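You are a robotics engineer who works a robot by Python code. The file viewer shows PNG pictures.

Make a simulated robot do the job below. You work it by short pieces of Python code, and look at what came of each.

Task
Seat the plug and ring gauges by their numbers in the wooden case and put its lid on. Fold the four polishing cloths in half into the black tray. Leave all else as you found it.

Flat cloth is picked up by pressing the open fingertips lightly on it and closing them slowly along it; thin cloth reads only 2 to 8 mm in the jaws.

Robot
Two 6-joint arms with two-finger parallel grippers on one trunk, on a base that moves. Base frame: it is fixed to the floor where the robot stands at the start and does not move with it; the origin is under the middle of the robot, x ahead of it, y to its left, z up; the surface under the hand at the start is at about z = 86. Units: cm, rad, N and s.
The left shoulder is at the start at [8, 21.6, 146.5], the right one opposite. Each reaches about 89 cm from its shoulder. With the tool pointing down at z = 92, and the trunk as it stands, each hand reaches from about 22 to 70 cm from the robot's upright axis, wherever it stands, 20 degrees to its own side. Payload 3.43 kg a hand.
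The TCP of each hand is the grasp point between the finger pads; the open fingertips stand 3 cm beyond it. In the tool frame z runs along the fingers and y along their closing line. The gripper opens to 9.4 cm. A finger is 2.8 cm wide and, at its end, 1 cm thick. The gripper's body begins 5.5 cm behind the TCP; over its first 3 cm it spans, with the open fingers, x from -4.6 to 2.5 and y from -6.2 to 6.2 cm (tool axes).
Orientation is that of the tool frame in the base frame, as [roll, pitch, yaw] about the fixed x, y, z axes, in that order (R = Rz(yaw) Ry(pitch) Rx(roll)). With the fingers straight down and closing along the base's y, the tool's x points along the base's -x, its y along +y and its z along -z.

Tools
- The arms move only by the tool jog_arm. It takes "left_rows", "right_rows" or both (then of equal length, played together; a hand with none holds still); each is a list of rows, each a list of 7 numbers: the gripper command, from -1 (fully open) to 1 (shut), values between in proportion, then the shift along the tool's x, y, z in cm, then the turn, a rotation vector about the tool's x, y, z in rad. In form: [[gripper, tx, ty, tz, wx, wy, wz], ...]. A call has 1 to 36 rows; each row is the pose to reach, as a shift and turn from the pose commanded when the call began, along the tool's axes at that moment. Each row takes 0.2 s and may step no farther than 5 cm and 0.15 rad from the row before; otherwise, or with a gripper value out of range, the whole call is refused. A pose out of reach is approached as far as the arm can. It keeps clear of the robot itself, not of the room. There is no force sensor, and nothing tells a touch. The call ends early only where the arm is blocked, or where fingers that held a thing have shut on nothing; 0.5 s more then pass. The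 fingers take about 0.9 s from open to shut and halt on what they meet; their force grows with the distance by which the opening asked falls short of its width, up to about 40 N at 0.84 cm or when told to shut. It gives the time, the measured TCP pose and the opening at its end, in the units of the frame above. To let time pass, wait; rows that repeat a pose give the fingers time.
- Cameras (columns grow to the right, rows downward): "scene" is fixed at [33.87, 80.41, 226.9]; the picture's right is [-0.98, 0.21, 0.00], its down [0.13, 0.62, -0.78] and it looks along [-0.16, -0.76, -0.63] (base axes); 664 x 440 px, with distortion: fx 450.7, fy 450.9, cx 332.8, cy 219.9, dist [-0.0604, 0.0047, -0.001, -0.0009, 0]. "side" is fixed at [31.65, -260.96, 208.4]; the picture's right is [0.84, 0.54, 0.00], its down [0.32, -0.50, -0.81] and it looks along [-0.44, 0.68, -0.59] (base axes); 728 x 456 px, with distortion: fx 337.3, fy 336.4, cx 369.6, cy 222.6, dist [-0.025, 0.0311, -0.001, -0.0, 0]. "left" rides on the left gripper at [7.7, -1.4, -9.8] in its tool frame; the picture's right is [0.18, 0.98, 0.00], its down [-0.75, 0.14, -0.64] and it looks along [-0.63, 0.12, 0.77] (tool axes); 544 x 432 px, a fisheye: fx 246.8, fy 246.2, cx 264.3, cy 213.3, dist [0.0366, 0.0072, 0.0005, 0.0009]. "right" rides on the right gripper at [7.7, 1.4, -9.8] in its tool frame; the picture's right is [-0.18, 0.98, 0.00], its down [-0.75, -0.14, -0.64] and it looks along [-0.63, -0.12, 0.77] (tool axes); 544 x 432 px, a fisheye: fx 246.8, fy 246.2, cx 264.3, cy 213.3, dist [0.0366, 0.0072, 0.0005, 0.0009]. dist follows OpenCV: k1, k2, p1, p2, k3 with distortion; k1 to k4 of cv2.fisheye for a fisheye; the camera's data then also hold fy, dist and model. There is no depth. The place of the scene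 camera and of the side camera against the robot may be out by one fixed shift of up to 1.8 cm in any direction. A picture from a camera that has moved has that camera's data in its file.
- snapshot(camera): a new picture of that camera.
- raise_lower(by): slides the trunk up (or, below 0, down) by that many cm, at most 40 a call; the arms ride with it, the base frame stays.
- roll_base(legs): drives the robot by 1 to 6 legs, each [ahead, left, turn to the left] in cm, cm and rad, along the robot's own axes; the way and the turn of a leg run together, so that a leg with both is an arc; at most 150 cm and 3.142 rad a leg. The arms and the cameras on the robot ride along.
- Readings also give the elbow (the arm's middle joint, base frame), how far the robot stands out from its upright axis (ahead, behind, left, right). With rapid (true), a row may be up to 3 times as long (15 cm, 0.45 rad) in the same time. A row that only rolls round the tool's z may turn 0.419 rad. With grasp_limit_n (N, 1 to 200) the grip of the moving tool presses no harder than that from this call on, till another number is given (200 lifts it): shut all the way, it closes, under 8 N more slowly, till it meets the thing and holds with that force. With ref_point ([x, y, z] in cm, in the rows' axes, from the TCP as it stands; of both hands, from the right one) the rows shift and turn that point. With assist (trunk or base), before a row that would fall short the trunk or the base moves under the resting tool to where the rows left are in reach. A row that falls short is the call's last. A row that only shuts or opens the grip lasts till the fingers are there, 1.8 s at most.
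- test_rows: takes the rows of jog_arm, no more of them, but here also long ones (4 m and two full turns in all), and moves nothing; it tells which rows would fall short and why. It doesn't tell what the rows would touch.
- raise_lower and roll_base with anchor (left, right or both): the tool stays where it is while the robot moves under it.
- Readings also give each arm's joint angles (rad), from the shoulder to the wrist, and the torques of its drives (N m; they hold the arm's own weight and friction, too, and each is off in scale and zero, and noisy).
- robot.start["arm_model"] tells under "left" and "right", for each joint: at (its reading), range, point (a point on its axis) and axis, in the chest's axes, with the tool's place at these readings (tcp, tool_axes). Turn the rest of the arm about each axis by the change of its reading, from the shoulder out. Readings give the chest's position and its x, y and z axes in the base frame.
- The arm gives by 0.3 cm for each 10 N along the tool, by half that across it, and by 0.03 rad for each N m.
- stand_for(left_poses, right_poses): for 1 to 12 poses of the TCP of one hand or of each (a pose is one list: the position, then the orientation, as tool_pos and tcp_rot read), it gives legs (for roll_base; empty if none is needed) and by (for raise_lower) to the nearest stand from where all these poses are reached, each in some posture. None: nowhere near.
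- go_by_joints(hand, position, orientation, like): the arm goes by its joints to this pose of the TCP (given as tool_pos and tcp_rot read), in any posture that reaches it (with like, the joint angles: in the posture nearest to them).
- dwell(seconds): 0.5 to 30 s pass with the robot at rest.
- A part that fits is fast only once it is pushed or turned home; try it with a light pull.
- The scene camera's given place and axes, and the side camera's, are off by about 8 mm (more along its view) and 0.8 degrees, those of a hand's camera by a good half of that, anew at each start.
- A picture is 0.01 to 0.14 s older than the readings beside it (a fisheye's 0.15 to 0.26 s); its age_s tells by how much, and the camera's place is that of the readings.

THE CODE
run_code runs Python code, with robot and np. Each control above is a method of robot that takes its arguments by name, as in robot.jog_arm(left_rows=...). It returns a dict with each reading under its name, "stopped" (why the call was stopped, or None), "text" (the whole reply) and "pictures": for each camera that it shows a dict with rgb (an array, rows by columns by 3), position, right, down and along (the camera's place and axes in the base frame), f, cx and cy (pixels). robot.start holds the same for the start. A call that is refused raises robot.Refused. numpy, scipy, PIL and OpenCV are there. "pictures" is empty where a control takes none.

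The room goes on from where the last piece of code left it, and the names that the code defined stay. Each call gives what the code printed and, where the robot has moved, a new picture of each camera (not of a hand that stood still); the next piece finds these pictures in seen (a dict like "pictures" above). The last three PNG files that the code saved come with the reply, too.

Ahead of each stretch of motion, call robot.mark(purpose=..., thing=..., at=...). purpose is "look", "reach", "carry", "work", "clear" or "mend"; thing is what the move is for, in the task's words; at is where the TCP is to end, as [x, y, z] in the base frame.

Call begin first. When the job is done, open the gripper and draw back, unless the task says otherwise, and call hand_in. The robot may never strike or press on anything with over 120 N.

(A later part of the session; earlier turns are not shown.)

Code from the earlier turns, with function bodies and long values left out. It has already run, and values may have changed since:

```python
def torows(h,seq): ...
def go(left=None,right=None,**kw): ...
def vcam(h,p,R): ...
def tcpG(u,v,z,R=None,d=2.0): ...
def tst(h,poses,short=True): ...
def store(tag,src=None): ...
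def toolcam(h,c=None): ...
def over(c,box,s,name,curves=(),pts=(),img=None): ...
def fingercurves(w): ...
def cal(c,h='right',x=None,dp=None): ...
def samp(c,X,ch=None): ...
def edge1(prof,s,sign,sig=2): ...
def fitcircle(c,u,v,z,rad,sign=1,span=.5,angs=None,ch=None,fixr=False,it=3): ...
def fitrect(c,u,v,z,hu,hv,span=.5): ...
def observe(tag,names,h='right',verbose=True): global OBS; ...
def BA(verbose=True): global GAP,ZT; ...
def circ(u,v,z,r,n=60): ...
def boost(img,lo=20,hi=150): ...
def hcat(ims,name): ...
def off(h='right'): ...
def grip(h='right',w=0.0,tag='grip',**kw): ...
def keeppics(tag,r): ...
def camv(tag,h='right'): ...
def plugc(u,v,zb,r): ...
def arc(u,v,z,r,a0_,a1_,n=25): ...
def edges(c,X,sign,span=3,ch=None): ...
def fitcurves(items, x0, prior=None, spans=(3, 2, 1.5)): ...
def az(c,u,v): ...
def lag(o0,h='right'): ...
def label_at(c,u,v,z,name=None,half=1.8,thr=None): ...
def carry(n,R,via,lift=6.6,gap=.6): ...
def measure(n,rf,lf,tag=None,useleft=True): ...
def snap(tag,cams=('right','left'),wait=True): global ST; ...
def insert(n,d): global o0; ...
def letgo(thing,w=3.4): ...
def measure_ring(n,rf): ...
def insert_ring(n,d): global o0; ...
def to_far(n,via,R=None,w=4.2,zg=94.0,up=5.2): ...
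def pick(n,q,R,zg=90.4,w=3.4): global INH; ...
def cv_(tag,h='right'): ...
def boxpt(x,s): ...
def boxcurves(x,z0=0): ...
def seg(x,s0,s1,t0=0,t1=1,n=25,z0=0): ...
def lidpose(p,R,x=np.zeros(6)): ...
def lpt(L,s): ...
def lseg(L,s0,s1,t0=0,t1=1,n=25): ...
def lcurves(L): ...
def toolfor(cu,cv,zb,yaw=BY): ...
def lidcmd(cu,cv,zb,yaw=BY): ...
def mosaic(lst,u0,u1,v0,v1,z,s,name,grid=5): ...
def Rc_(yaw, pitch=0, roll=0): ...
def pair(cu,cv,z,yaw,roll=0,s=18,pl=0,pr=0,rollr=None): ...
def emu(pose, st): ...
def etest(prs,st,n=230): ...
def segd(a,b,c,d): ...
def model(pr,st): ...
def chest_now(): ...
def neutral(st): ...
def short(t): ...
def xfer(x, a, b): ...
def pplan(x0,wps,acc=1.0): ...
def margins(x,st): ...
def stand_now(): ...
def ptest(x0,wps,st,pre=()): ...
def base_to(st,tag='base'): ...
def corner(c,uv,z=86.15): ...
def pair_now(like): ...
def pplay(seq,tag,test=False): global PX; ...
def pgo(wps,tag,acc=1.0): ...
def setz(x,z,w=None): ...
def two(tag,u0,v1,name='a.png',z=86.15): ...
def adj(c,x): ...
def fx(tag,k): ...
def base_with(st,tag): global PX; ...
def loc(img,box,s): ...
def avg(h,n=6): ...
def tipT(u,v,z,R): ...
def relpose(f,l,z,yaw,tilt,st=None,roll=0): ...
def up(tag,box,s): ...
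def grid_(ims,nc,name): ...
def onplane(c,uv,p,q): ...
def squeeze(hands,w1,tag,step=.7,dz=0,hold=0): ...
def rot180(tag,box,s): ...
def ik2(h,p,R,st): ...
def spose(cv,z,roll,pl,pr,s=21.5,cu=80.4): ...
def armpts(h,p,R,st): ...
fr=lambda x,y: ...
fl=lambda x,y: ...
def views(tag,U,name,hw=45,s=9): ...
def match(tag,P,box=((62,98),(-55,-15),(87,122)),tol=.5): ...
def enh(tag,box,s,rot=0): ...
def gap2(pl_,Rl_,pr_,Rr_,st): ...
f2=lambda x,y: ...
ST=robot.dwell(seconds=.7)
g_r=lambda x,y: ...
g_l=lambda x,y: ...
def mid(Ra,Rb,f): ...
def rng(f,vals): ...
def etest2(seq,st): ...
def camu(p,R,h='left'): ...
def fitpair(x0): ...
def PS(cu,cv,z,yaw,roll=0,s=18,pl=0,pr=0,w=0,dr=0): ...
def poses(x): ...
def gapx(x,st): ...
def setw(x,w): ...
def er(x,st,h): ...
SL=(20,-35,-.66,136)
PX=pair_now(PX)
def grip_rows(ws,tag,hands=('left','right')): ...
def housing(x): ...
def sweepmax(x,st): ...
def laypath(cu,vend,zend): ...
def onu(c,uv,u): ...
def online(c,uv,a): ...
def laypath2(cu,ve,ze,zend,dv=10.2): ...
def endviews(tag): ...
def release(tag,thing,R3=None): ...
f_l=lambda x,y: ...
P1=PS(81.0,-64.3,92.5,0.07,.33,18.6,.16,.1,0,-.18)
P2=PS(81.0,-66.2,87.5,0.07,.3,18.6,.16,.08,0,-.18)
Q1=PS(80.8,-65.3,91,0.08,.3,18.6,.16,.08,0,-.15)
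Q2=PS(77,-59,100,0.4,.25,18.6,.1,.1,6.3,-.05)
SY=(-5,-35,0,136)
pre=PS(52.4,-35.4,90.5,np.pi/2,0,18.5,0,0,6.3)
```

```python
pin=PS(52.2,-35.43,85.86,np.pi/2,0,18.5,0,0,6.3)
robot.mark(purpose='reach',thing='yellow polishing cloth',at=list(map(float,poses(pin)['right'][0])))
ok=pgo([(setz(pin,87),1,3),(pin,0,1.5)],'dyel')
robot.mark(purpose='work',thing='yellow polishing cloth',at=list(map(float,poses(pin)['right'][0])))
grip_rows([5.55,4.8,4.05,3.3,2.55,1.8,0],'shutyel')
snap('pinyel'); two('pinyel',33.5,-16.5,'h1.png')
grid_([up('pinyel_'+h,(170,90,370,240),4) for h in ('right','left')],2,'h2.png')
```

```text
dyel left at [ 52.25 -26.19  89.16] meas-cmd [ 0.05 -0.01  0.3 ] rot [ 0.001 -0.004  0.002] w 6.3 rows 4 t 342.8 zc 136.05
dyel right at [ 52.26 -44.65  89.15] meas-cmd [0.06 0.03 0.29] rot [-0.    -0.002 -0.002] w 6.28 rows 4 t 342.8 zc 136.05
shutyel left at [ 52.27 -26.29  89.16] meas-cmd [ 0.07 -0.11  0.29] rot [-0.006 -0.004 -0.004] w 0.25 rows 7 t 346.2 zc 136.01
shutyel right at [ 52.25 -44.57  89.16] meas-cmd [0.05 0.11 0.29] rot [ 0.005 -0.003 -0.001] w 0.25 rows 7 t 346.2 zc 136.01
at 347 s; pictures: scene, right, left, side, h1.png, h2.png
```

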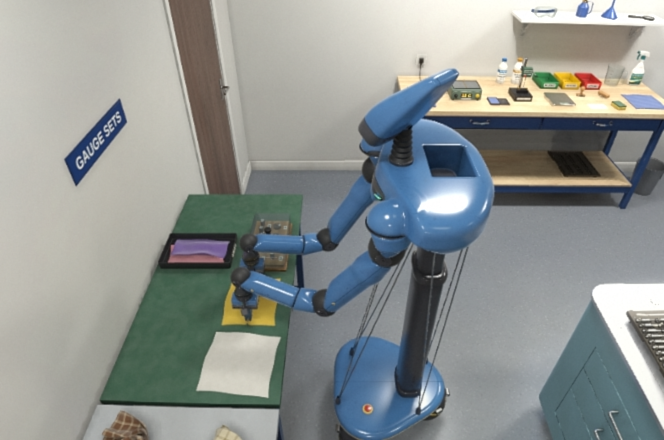

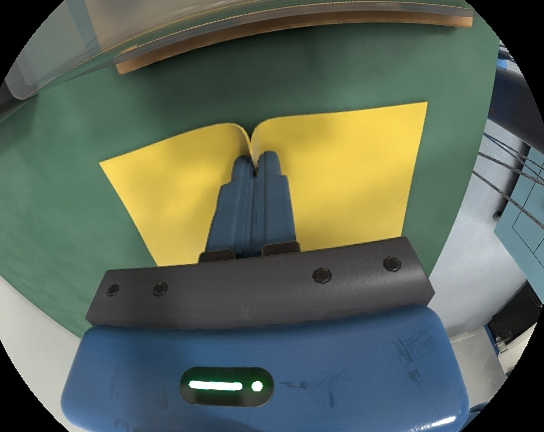

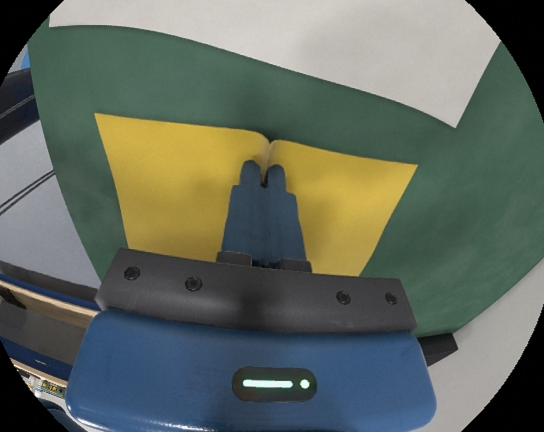

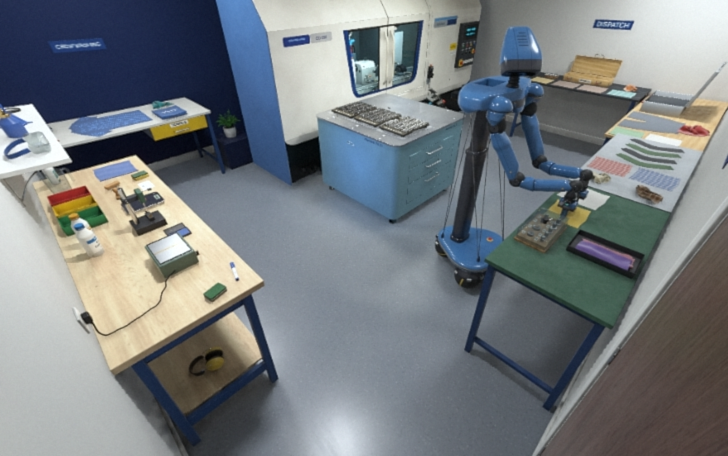

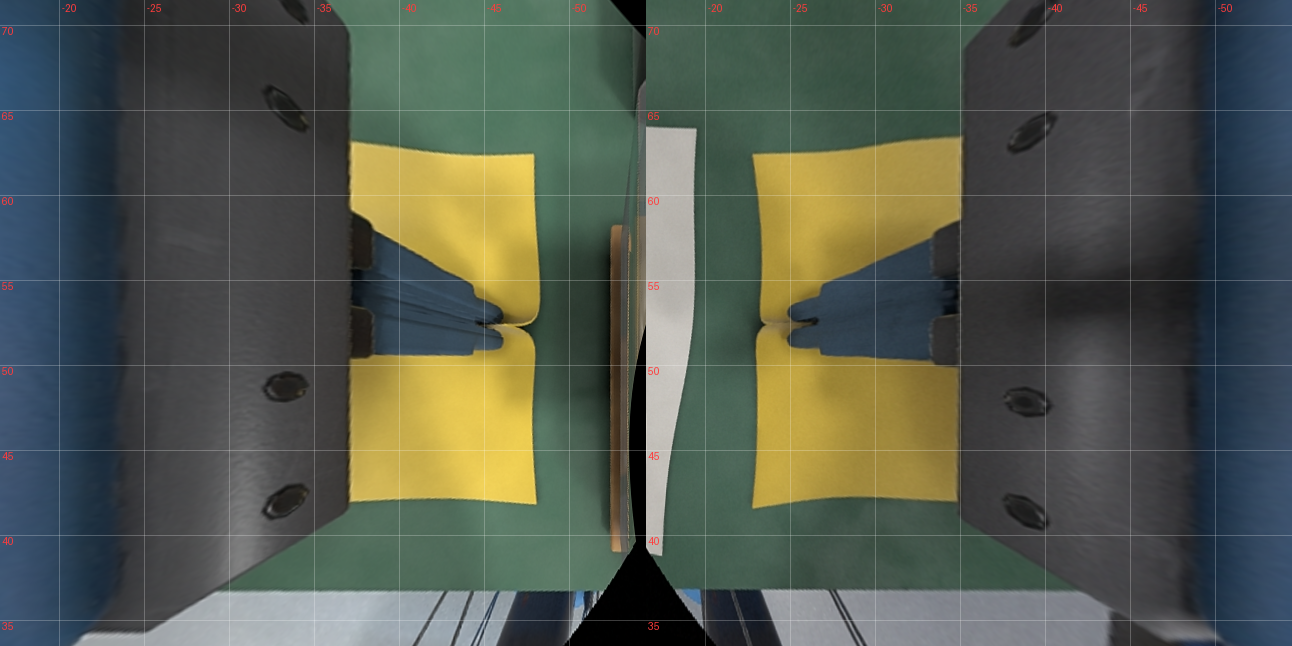

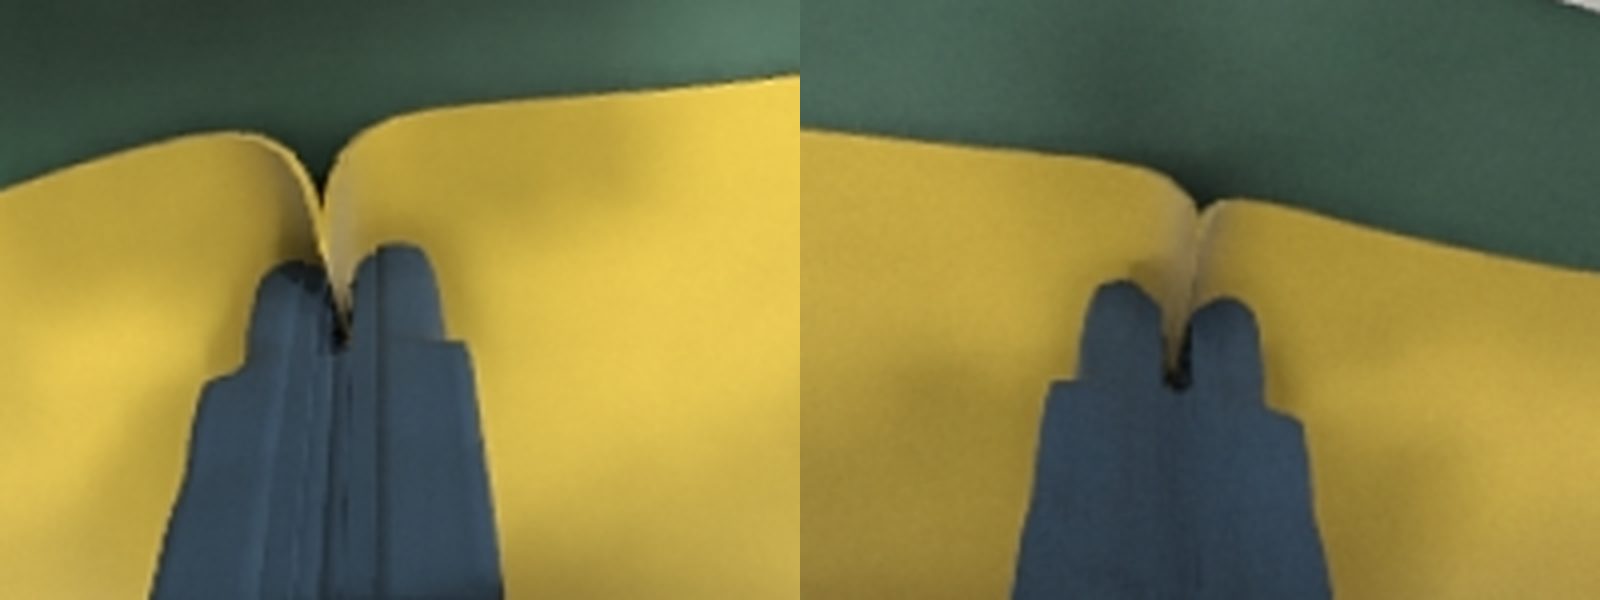

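```python
def basepath(x,a,b,n=12):
    out=[]
    th=b[2]-a[2]; d=np.array(b[:2])-np.array(a[:2])
    for f in np.linspace(0,1,n):
        k=(np.sin(f*th/2)/np.sin(th/2)) if abs(th)>1e-4 else f; t=(f-1)*th/2
        p=np.array(a[:2])+k*np.array([[np.cos(t),-np.sin(t)],[np.sin(t),np.cos(t)]])@d
        s=(p[0],p[1],a[2]+f*th,a[3]); y=xfer(x,a,s); near=y[:2]-12.8*np.array([np.cos(y[3]),np.sin(y[3])])
        dc=np.hypot(max(near[0]-58,0),max(near[1]+52.5,0))
        out.append((np.round(p,1).tolist(),round(dc,1),round(housing(y)[0],1)))
    return out
CAR=PS(79.5,-67.5,103,.14,.35,18.4,.17,.14,0,-.08); st=stand_now(); Xc=xfer(CAR,SL,st)
bp=basepath(Xc,st,SL); print(Xc.round(2),gapx(CAR,SL)); print(bp)
assert min(b[1] for b in bp)>2.5 and max(b[2] for b in bp)<101
LP=laypath2(80.9,-69.7,87.7,89.9,9.9)
print(etest2([CAR]+pplan(CAR,LP),SL))
robot.mark(purpose='carry',thing='yellow polishing cloth',at=list(map(float,poses(LP[-1][0])['right'][0])))
ok=pgo([(PS(52.5,-35.2,95,np.pi/2-.03,.08,18.4,.02,.02,0,0),5,3),(Xc,0,4)],'liftyel')
print(ST['left_width'],ST['right_width'])
if ok and min(ST['left_width'],ST['right_width'])>.1:
    base_with(SL,'toSL')
snap('caryel',('right','left','scene','side')); views('caryel',(79,-68,94),'h2.png'); two('caryel',61,-45,'h3.png',z=87.7)
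```

```text
[ 61.48 -23.74 103.01   0.81   0.35  18.4    0.17   0.14   0.    -0.08] ([0.0, 0.0], np.float64(14.6))
[([-5.4, -34.9], np.float64(19.5), np.float64(69.1)), ([-3.2, -34.2], np.float64(16.7), np.float64(73.0)), ([-0.9, -33.6], np.float64(13.8), np.float64(76.7)), ([1.5, -33.2], np.float64(10.7), np.float64(80.2)), ([3.8, -33.0], np.float64(7.9), np.float64(83.4)), ([6.1, -32.8], np.float64(5.9), np.float64(86.3)), ([8.5, -32.8], np.float64(5.5), np.float64(89.0)), ([10.8, -33.0], np.float64(6.5), np.float64(91.3)), ([13.2, -33.3], np.float64(7.4), np.float64(93.3)), ([15.5, -33.7], np.float64(8.1), np.float64(95.0)), ([17.8, -34.3], np.float64(8.6), np.float64(96.4)), ([20.0, -35.0], np.float64(8.8), np.float64(97.5))]
ok
liftyel left at [ 66.91 -16.79 105.71] meas-cmd [ 0.14 -0.03 -0.08] rot [0.004 0.001 0.001] w 0.25 rows 12 t 349.6 zc 136.01
liftyel right at [ 54.33 -30.1  105.81] meas-cmd [ 0.09  0.03 -0.06] rot [ 0.003 -0.001  0.004] w 0.25 rows 12 t 349.6 zc 136.01
0.25 0.25
stand [ 19.737 -34.774  -0.648 136.01 ] t 352.9 [75.0, 40.0, 37.0, 38.0]
PX [ 79.6  -66.54 103.     0.15   0.35  18.34   0.17   0.14   0.    -0.08]
scene origin (157, 188) scale 9
side origin (557, 201) scale 9
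at 354 s; pictures: scene, right, left, side, h2.png, h3.png
```

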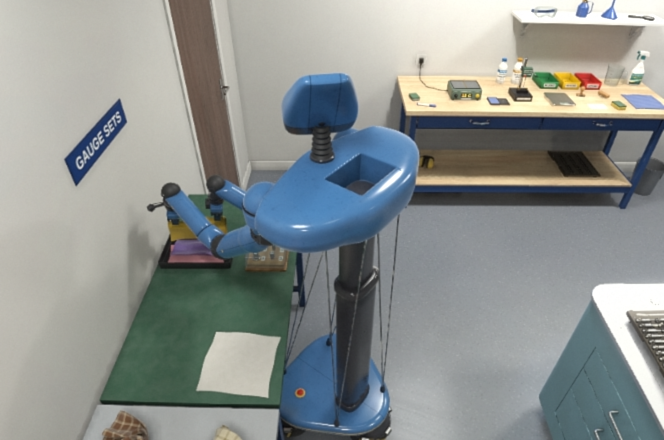

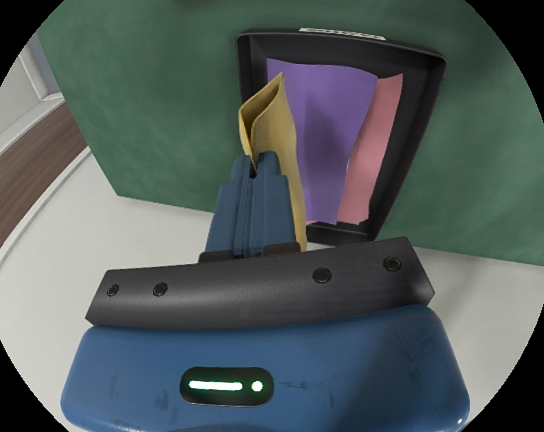

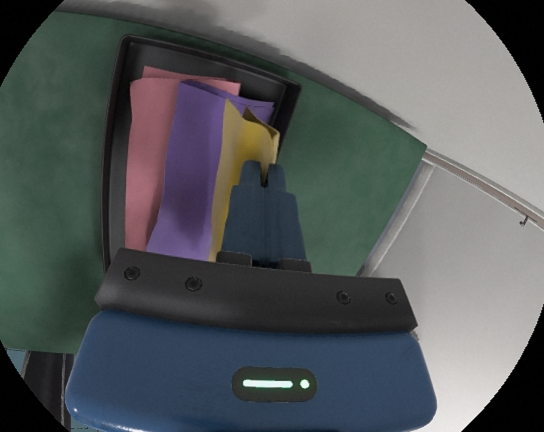

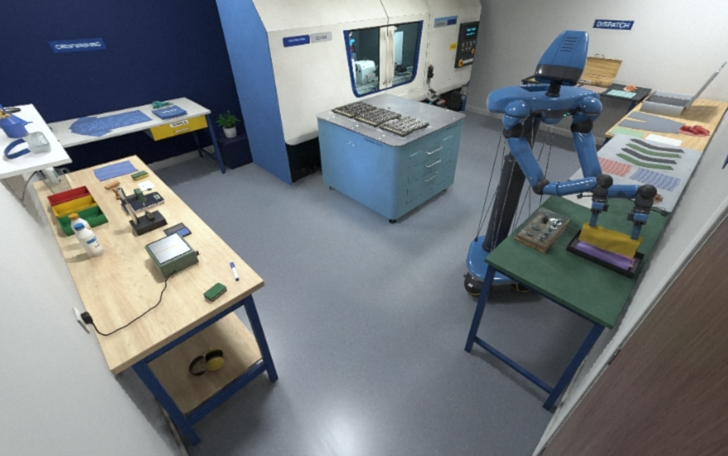

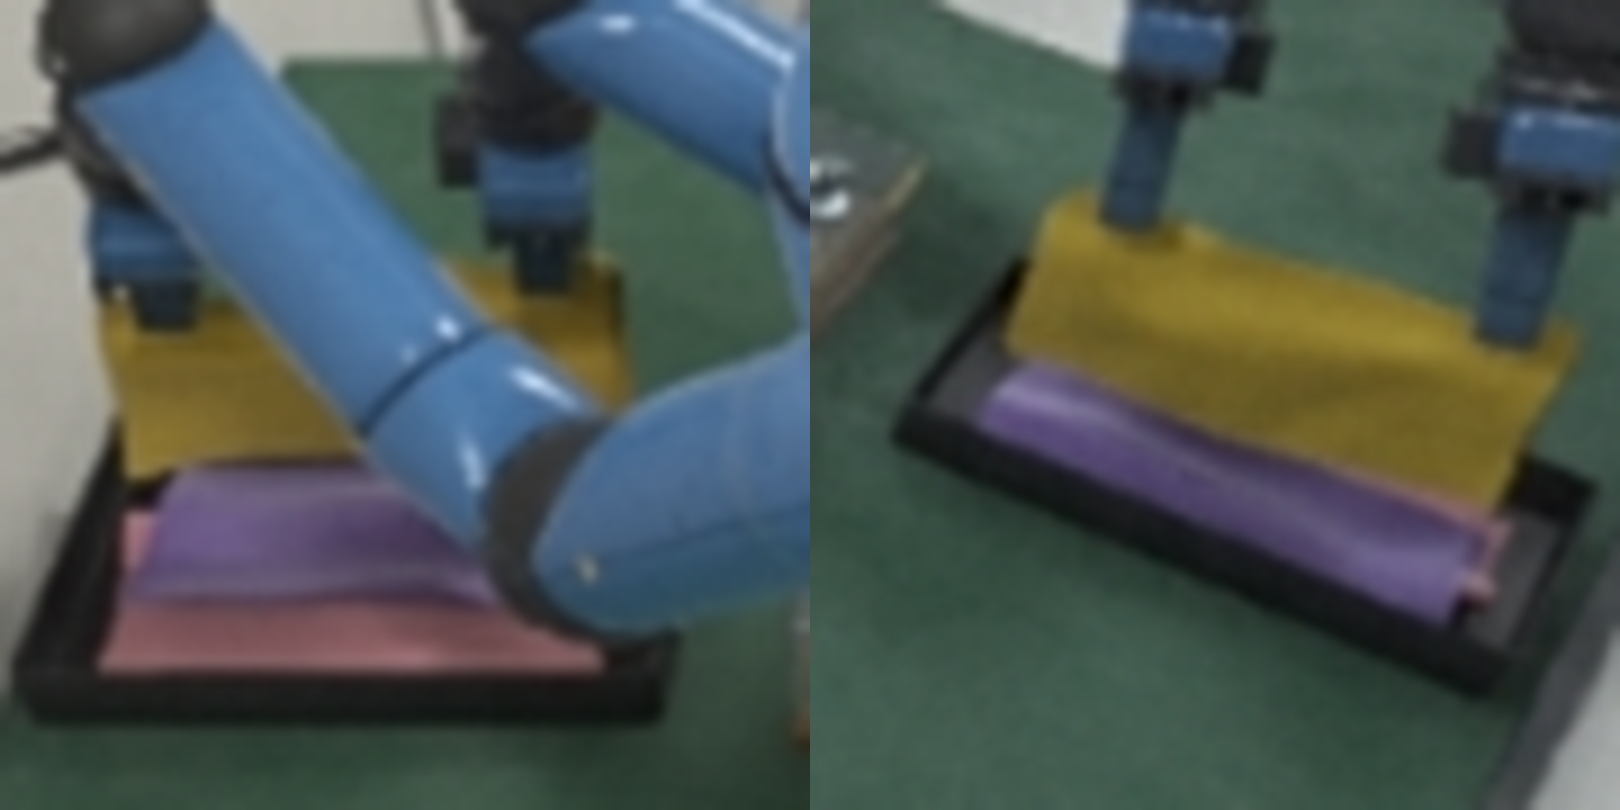

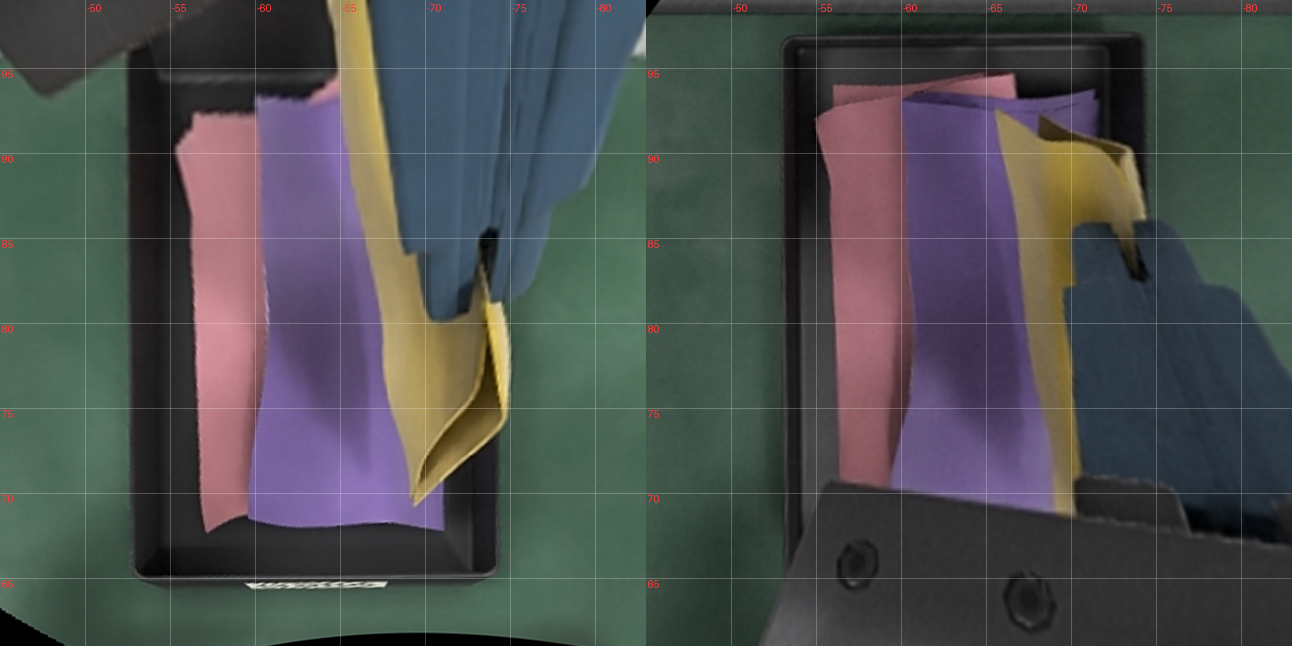

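```python
LP=laypath2(80.9,-69.7,87.7,89.9,10.0)
robot.mark(purpose='carry',thing='yellow polishing cloth',at=list(map(float,poses(LP[-1][0])['right'][0])))
ok=pgo(LP,'layyel')
snap('layyel',('right','left','scene','side')); endviews('layyel')
```

```text
layyel left at [ 89.75 -57.58  91.97] meas-cmd [ 0.1   0.04 -0.04] rot [-0.002  0.002  0.006] w 0.25 rows 13 t 356.6 zc 136.01
layyel right at [ 71.47 -58.1   92.4 ] meas-cmd [ 0.13  0.02 -0.02] rot [ 0.002  0.005 -0.   ] w 0.25 rows 13 t 356.6 zc 136.01
at 357 s; pictures: scene, right, left, side, h1.png, h2.png
```

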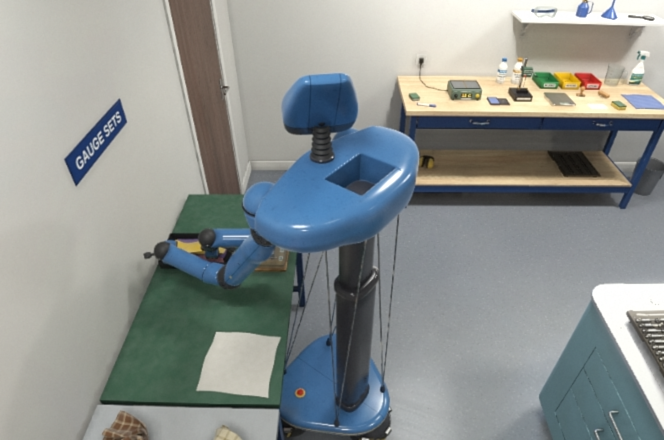

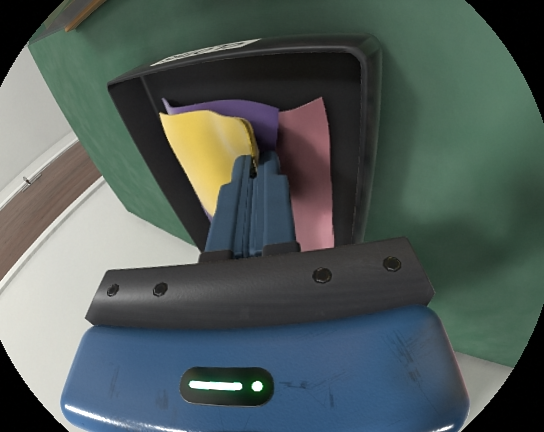

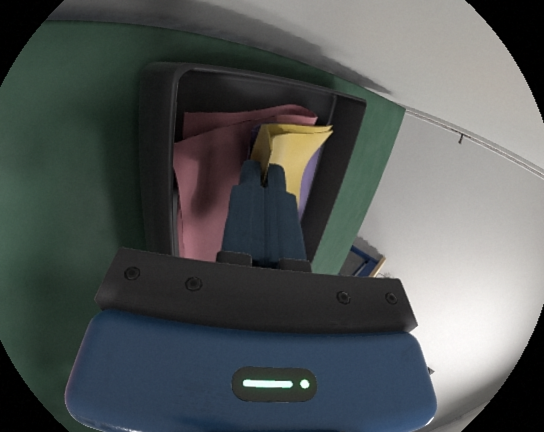

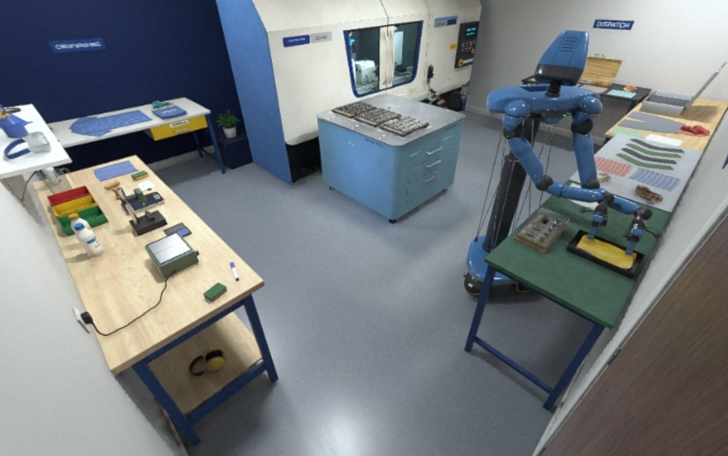

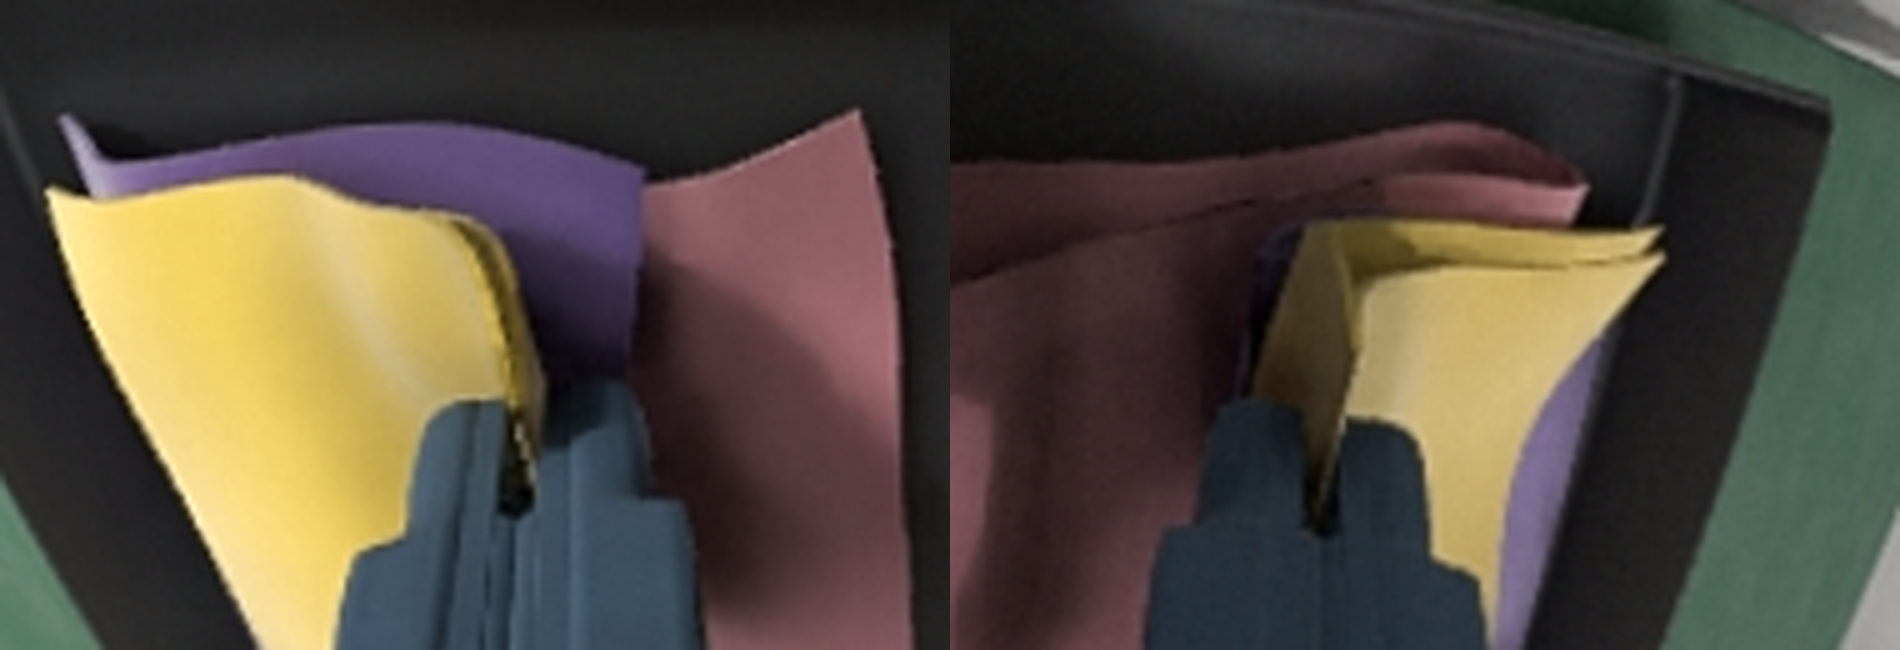

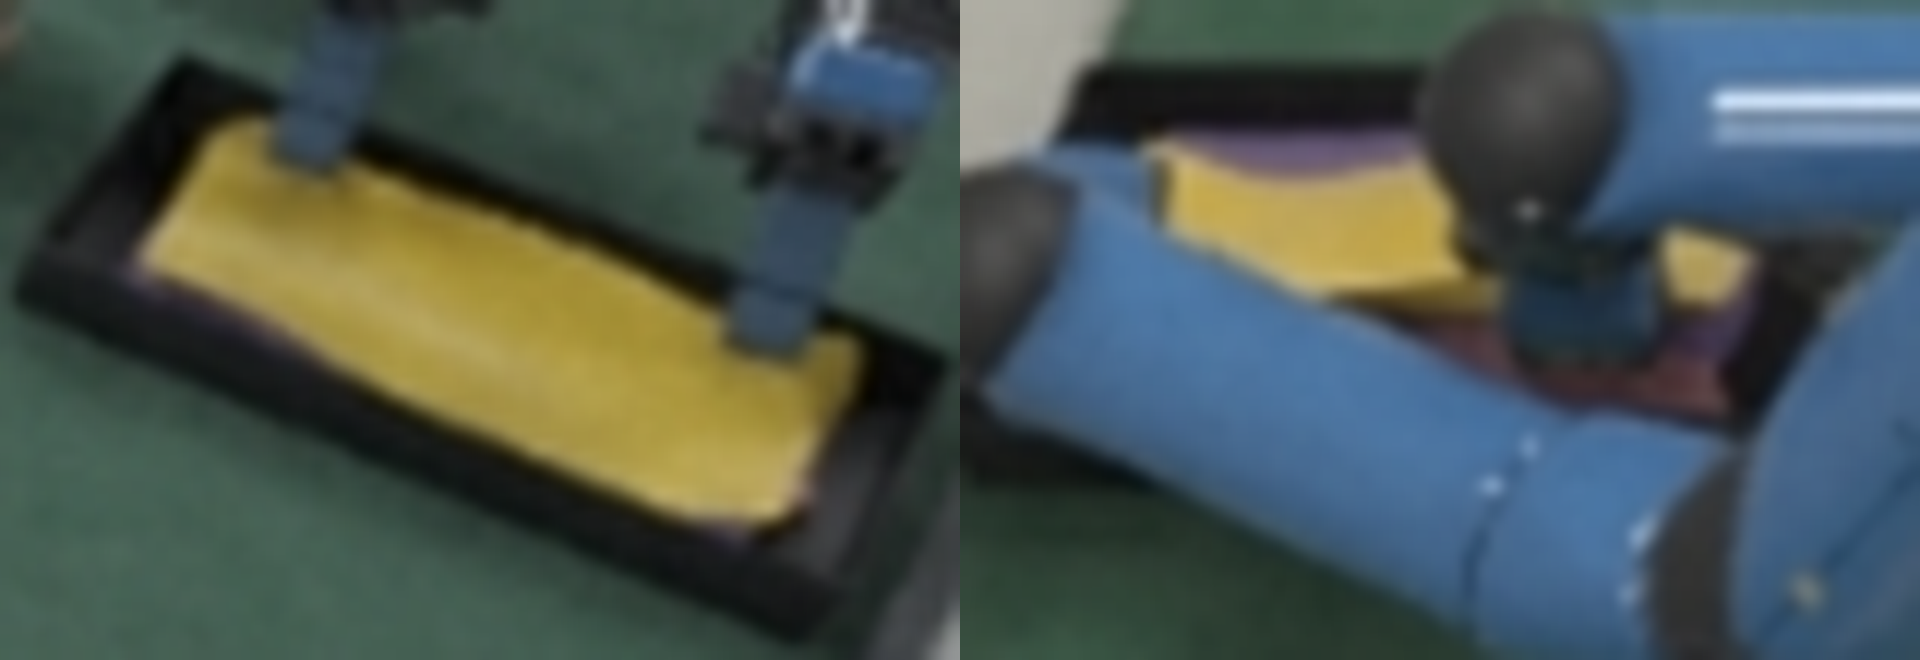

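```python
release('relyel','yellow polishing cloth',PS(77,-55,100.5,0.4,.3,18.6,.1,.12,6.3,-.06))
snap('yel',('right','left','scene','side')); two('yel',61,-45,'h3.png',z=88.3)
grid_([up('yel_side',(565,225,645,280),12),up('yel_scene',(160,228,240,283),12)],2,'h2.png')
grid_([up('yel_right',(100,20,340,260),4),up('yel_left',(190,50,430,290),4)],2,'h1.png')
```

```text
ok 100.6
relyel left at [ 85.07 -50.72 103.33] meas-cmd [ 0.13 -0.04 -0.02] rot [-0.002  0.001 -0.001] w 6.41 rows 13 t 360.5 zc 136.01
relyel right at [ 67.94 -58.14 103.31] meas-cmd [ 0.11 -0.03 -0.08] rot [ 0.004  0.    -0.003] w 6.16 rows 13 t 360.5 zc 136.01
at 361 s; pictures: scene, right, left, side, h3.png, h2.png, h1.png
```

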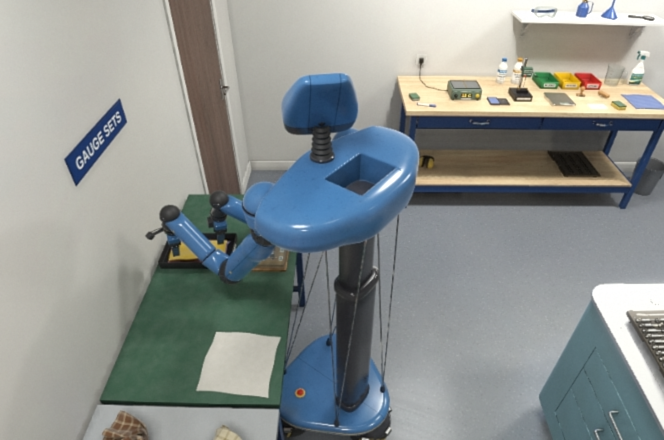

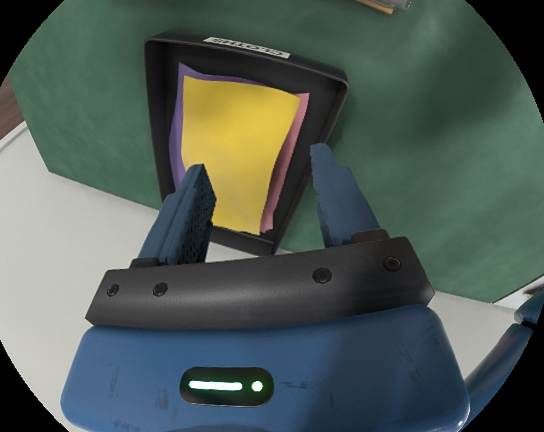

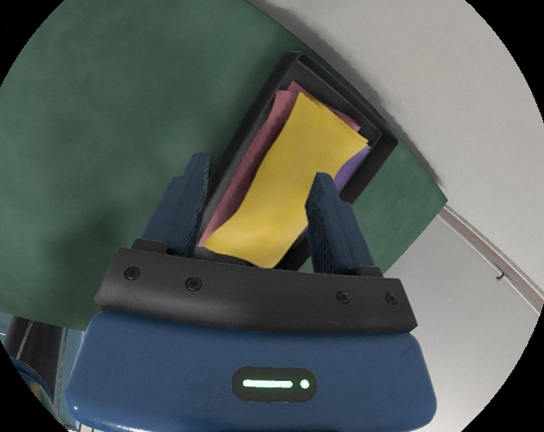

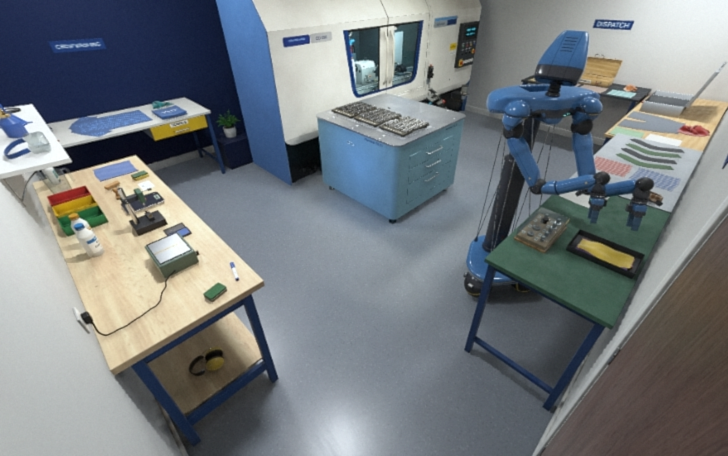

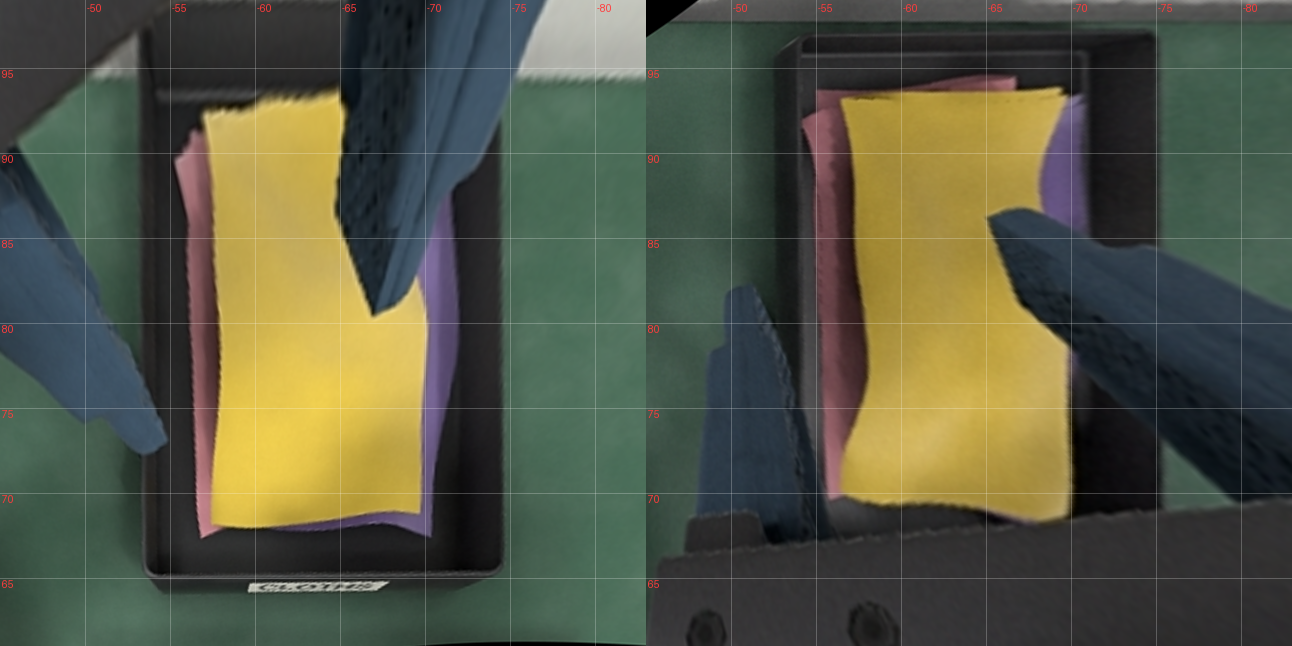

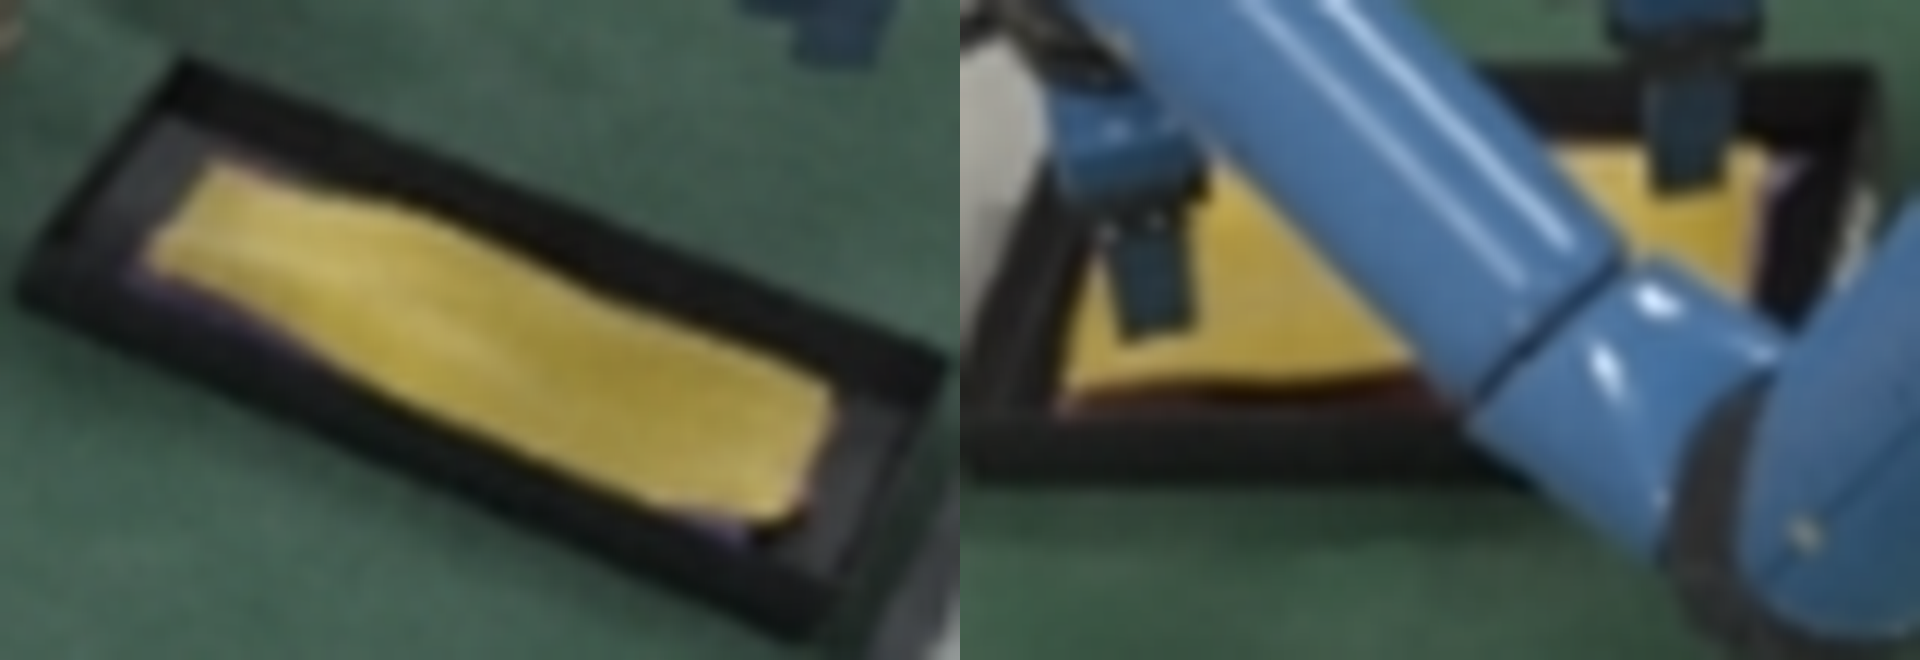

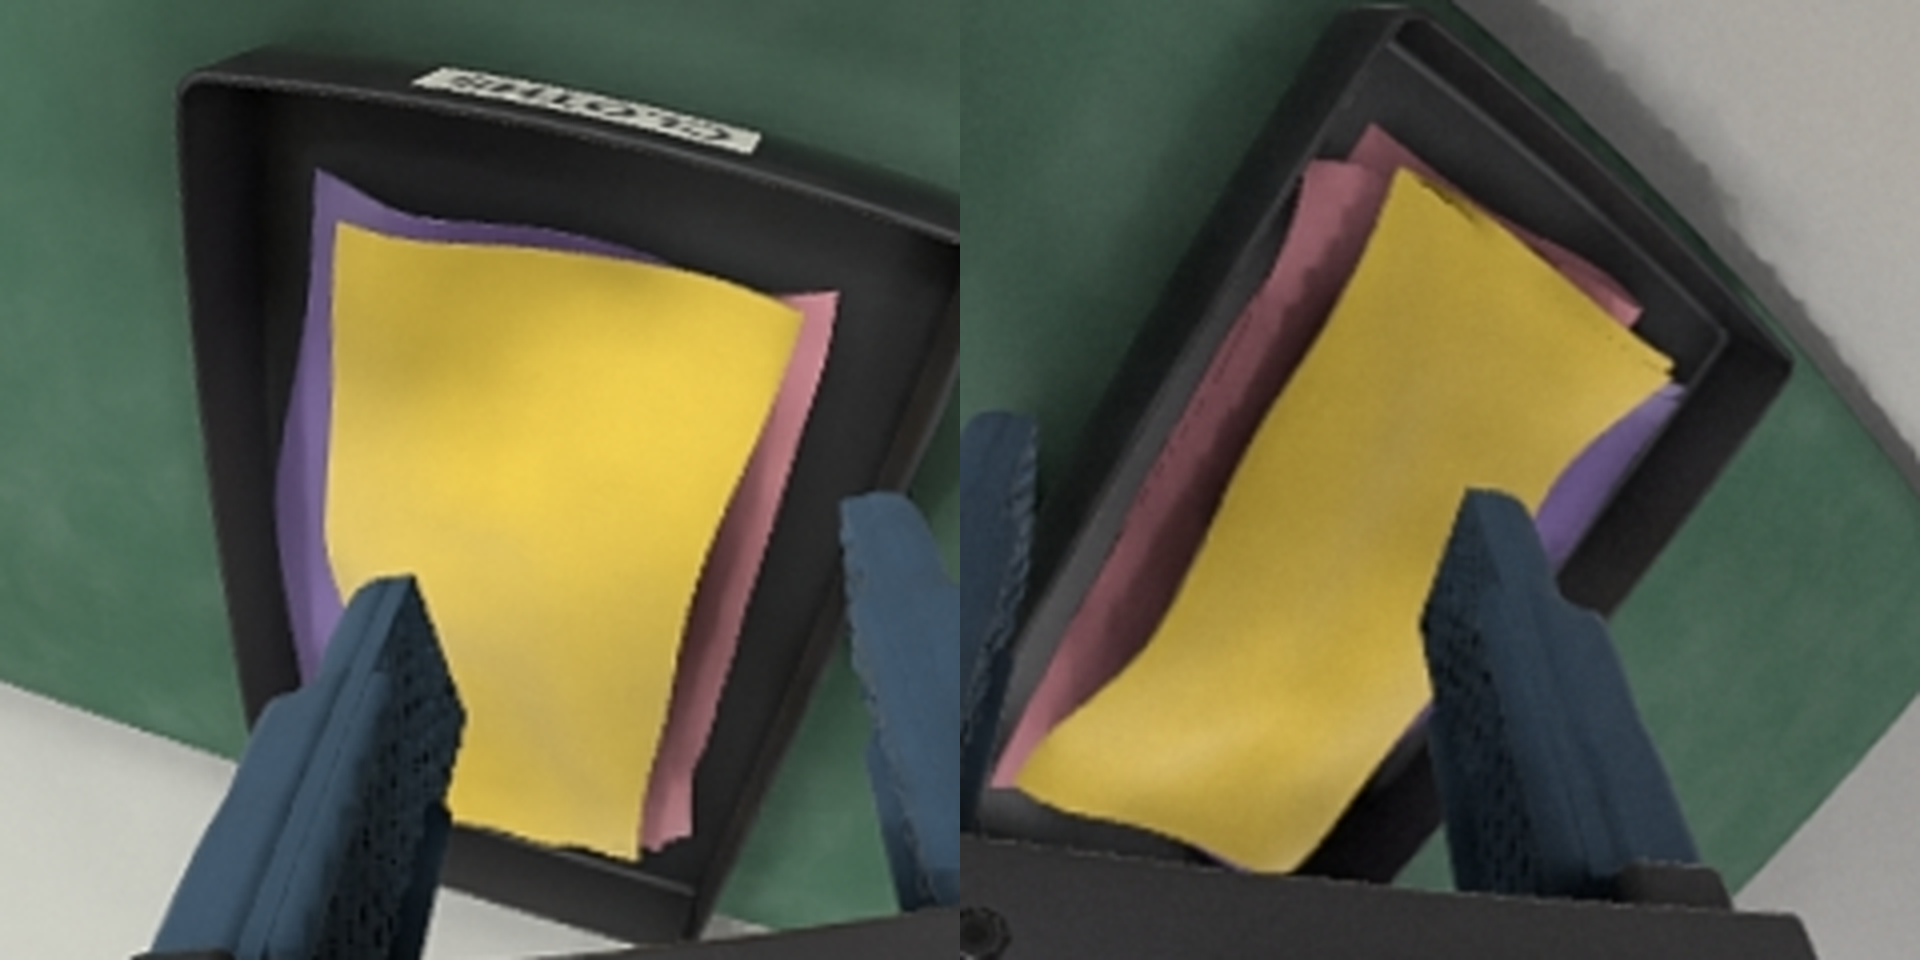

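```python
SW=(-2,-22,.1,136)
pre=PS(52.4,-6.4,90.5,np.pi/2-.075,0,18.5,0,0,6.3)
x=setz(pre,85.86); print(gapx(x,SW),er(x,SW,'left')[1].round(2),er(x,SW,'right')[1].round(2)); print(basepath(PX,stand_now(),SW))
assert max(gapx(x,SW)[0])==0
robot.mark(purpose='reach',thing='white polishing cloth',at=list(map(float,poses(x)['right'][0])))
if base_with(SW,'toSW'):
    ok=pgo([(pre,0,4)],'prewh')
snap('prewh'); two('prewh',33.5,12.5,'h1.png')
```

```text
([0.0, 0.0], np.float64(18.4)) [-0.05  0.41  0.    1.44 -0.   -1.85 -1.7 ] [-0.45  0.47  0.    1.35  0.   -1.81 -0.94]
[([19.9, -34.8], np.float64(7.2), np.float64(93.3)), ([18.3, -33.0], np.float64(7.3), np.float64(92.0)), ([16.7, -31.3], np.float64(7.4), np.float64(90.2)), ([14.9, -29.8], np.float64(9.7), np.float64(88.0)), ([13.1, -28.3], np.float64(13.4), np.float64(85.4)), ([11.1, -27.0], np.float64(17.5), np.float64(82.3)), ([9.1, -25.8], np.float64(21.8), np.float64(78.8)), ([7.0, -24.7], np.float64(26.2), np.float64(74.9)), ([4.8, -23.8], np.float64(30.6), np.float64(70.6)), ([2.6, -23.1], np.float64(34.9), np.float64(66.0)), ([0.3, -22.4], np.float64(39.0), np.float64(61.0)), ([-2.0, -22.0], np.float64(42.9), np.float64(55.7))]
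stand [ -2.606 -22.152   0.112 136.01 ] t 363.6 [67.0, 39.0, 37.0, 36.0]
PX [ 52.76   2.61 100.33   1.16   0.3   18.64   0.1    0.12   6.3   -0.06]
prewh left at [52.86  2.8  93.6 ] meas-cmd [-0.23 -0.03  0.1 ] rot [-0.002 -0.005  0.   ] w 6.41 rows 7 t 365.3 zc 136.01
prewh right at [ 51.56 -15.57  93.59] meas-cmd [-0.15  0.05  0.09] rot [-0.002  0.    -0.005] w 6.16 rows 7 t 365.3 zc 136.01
at 366 s; pictures: scene, right, left, side, h1.png
```

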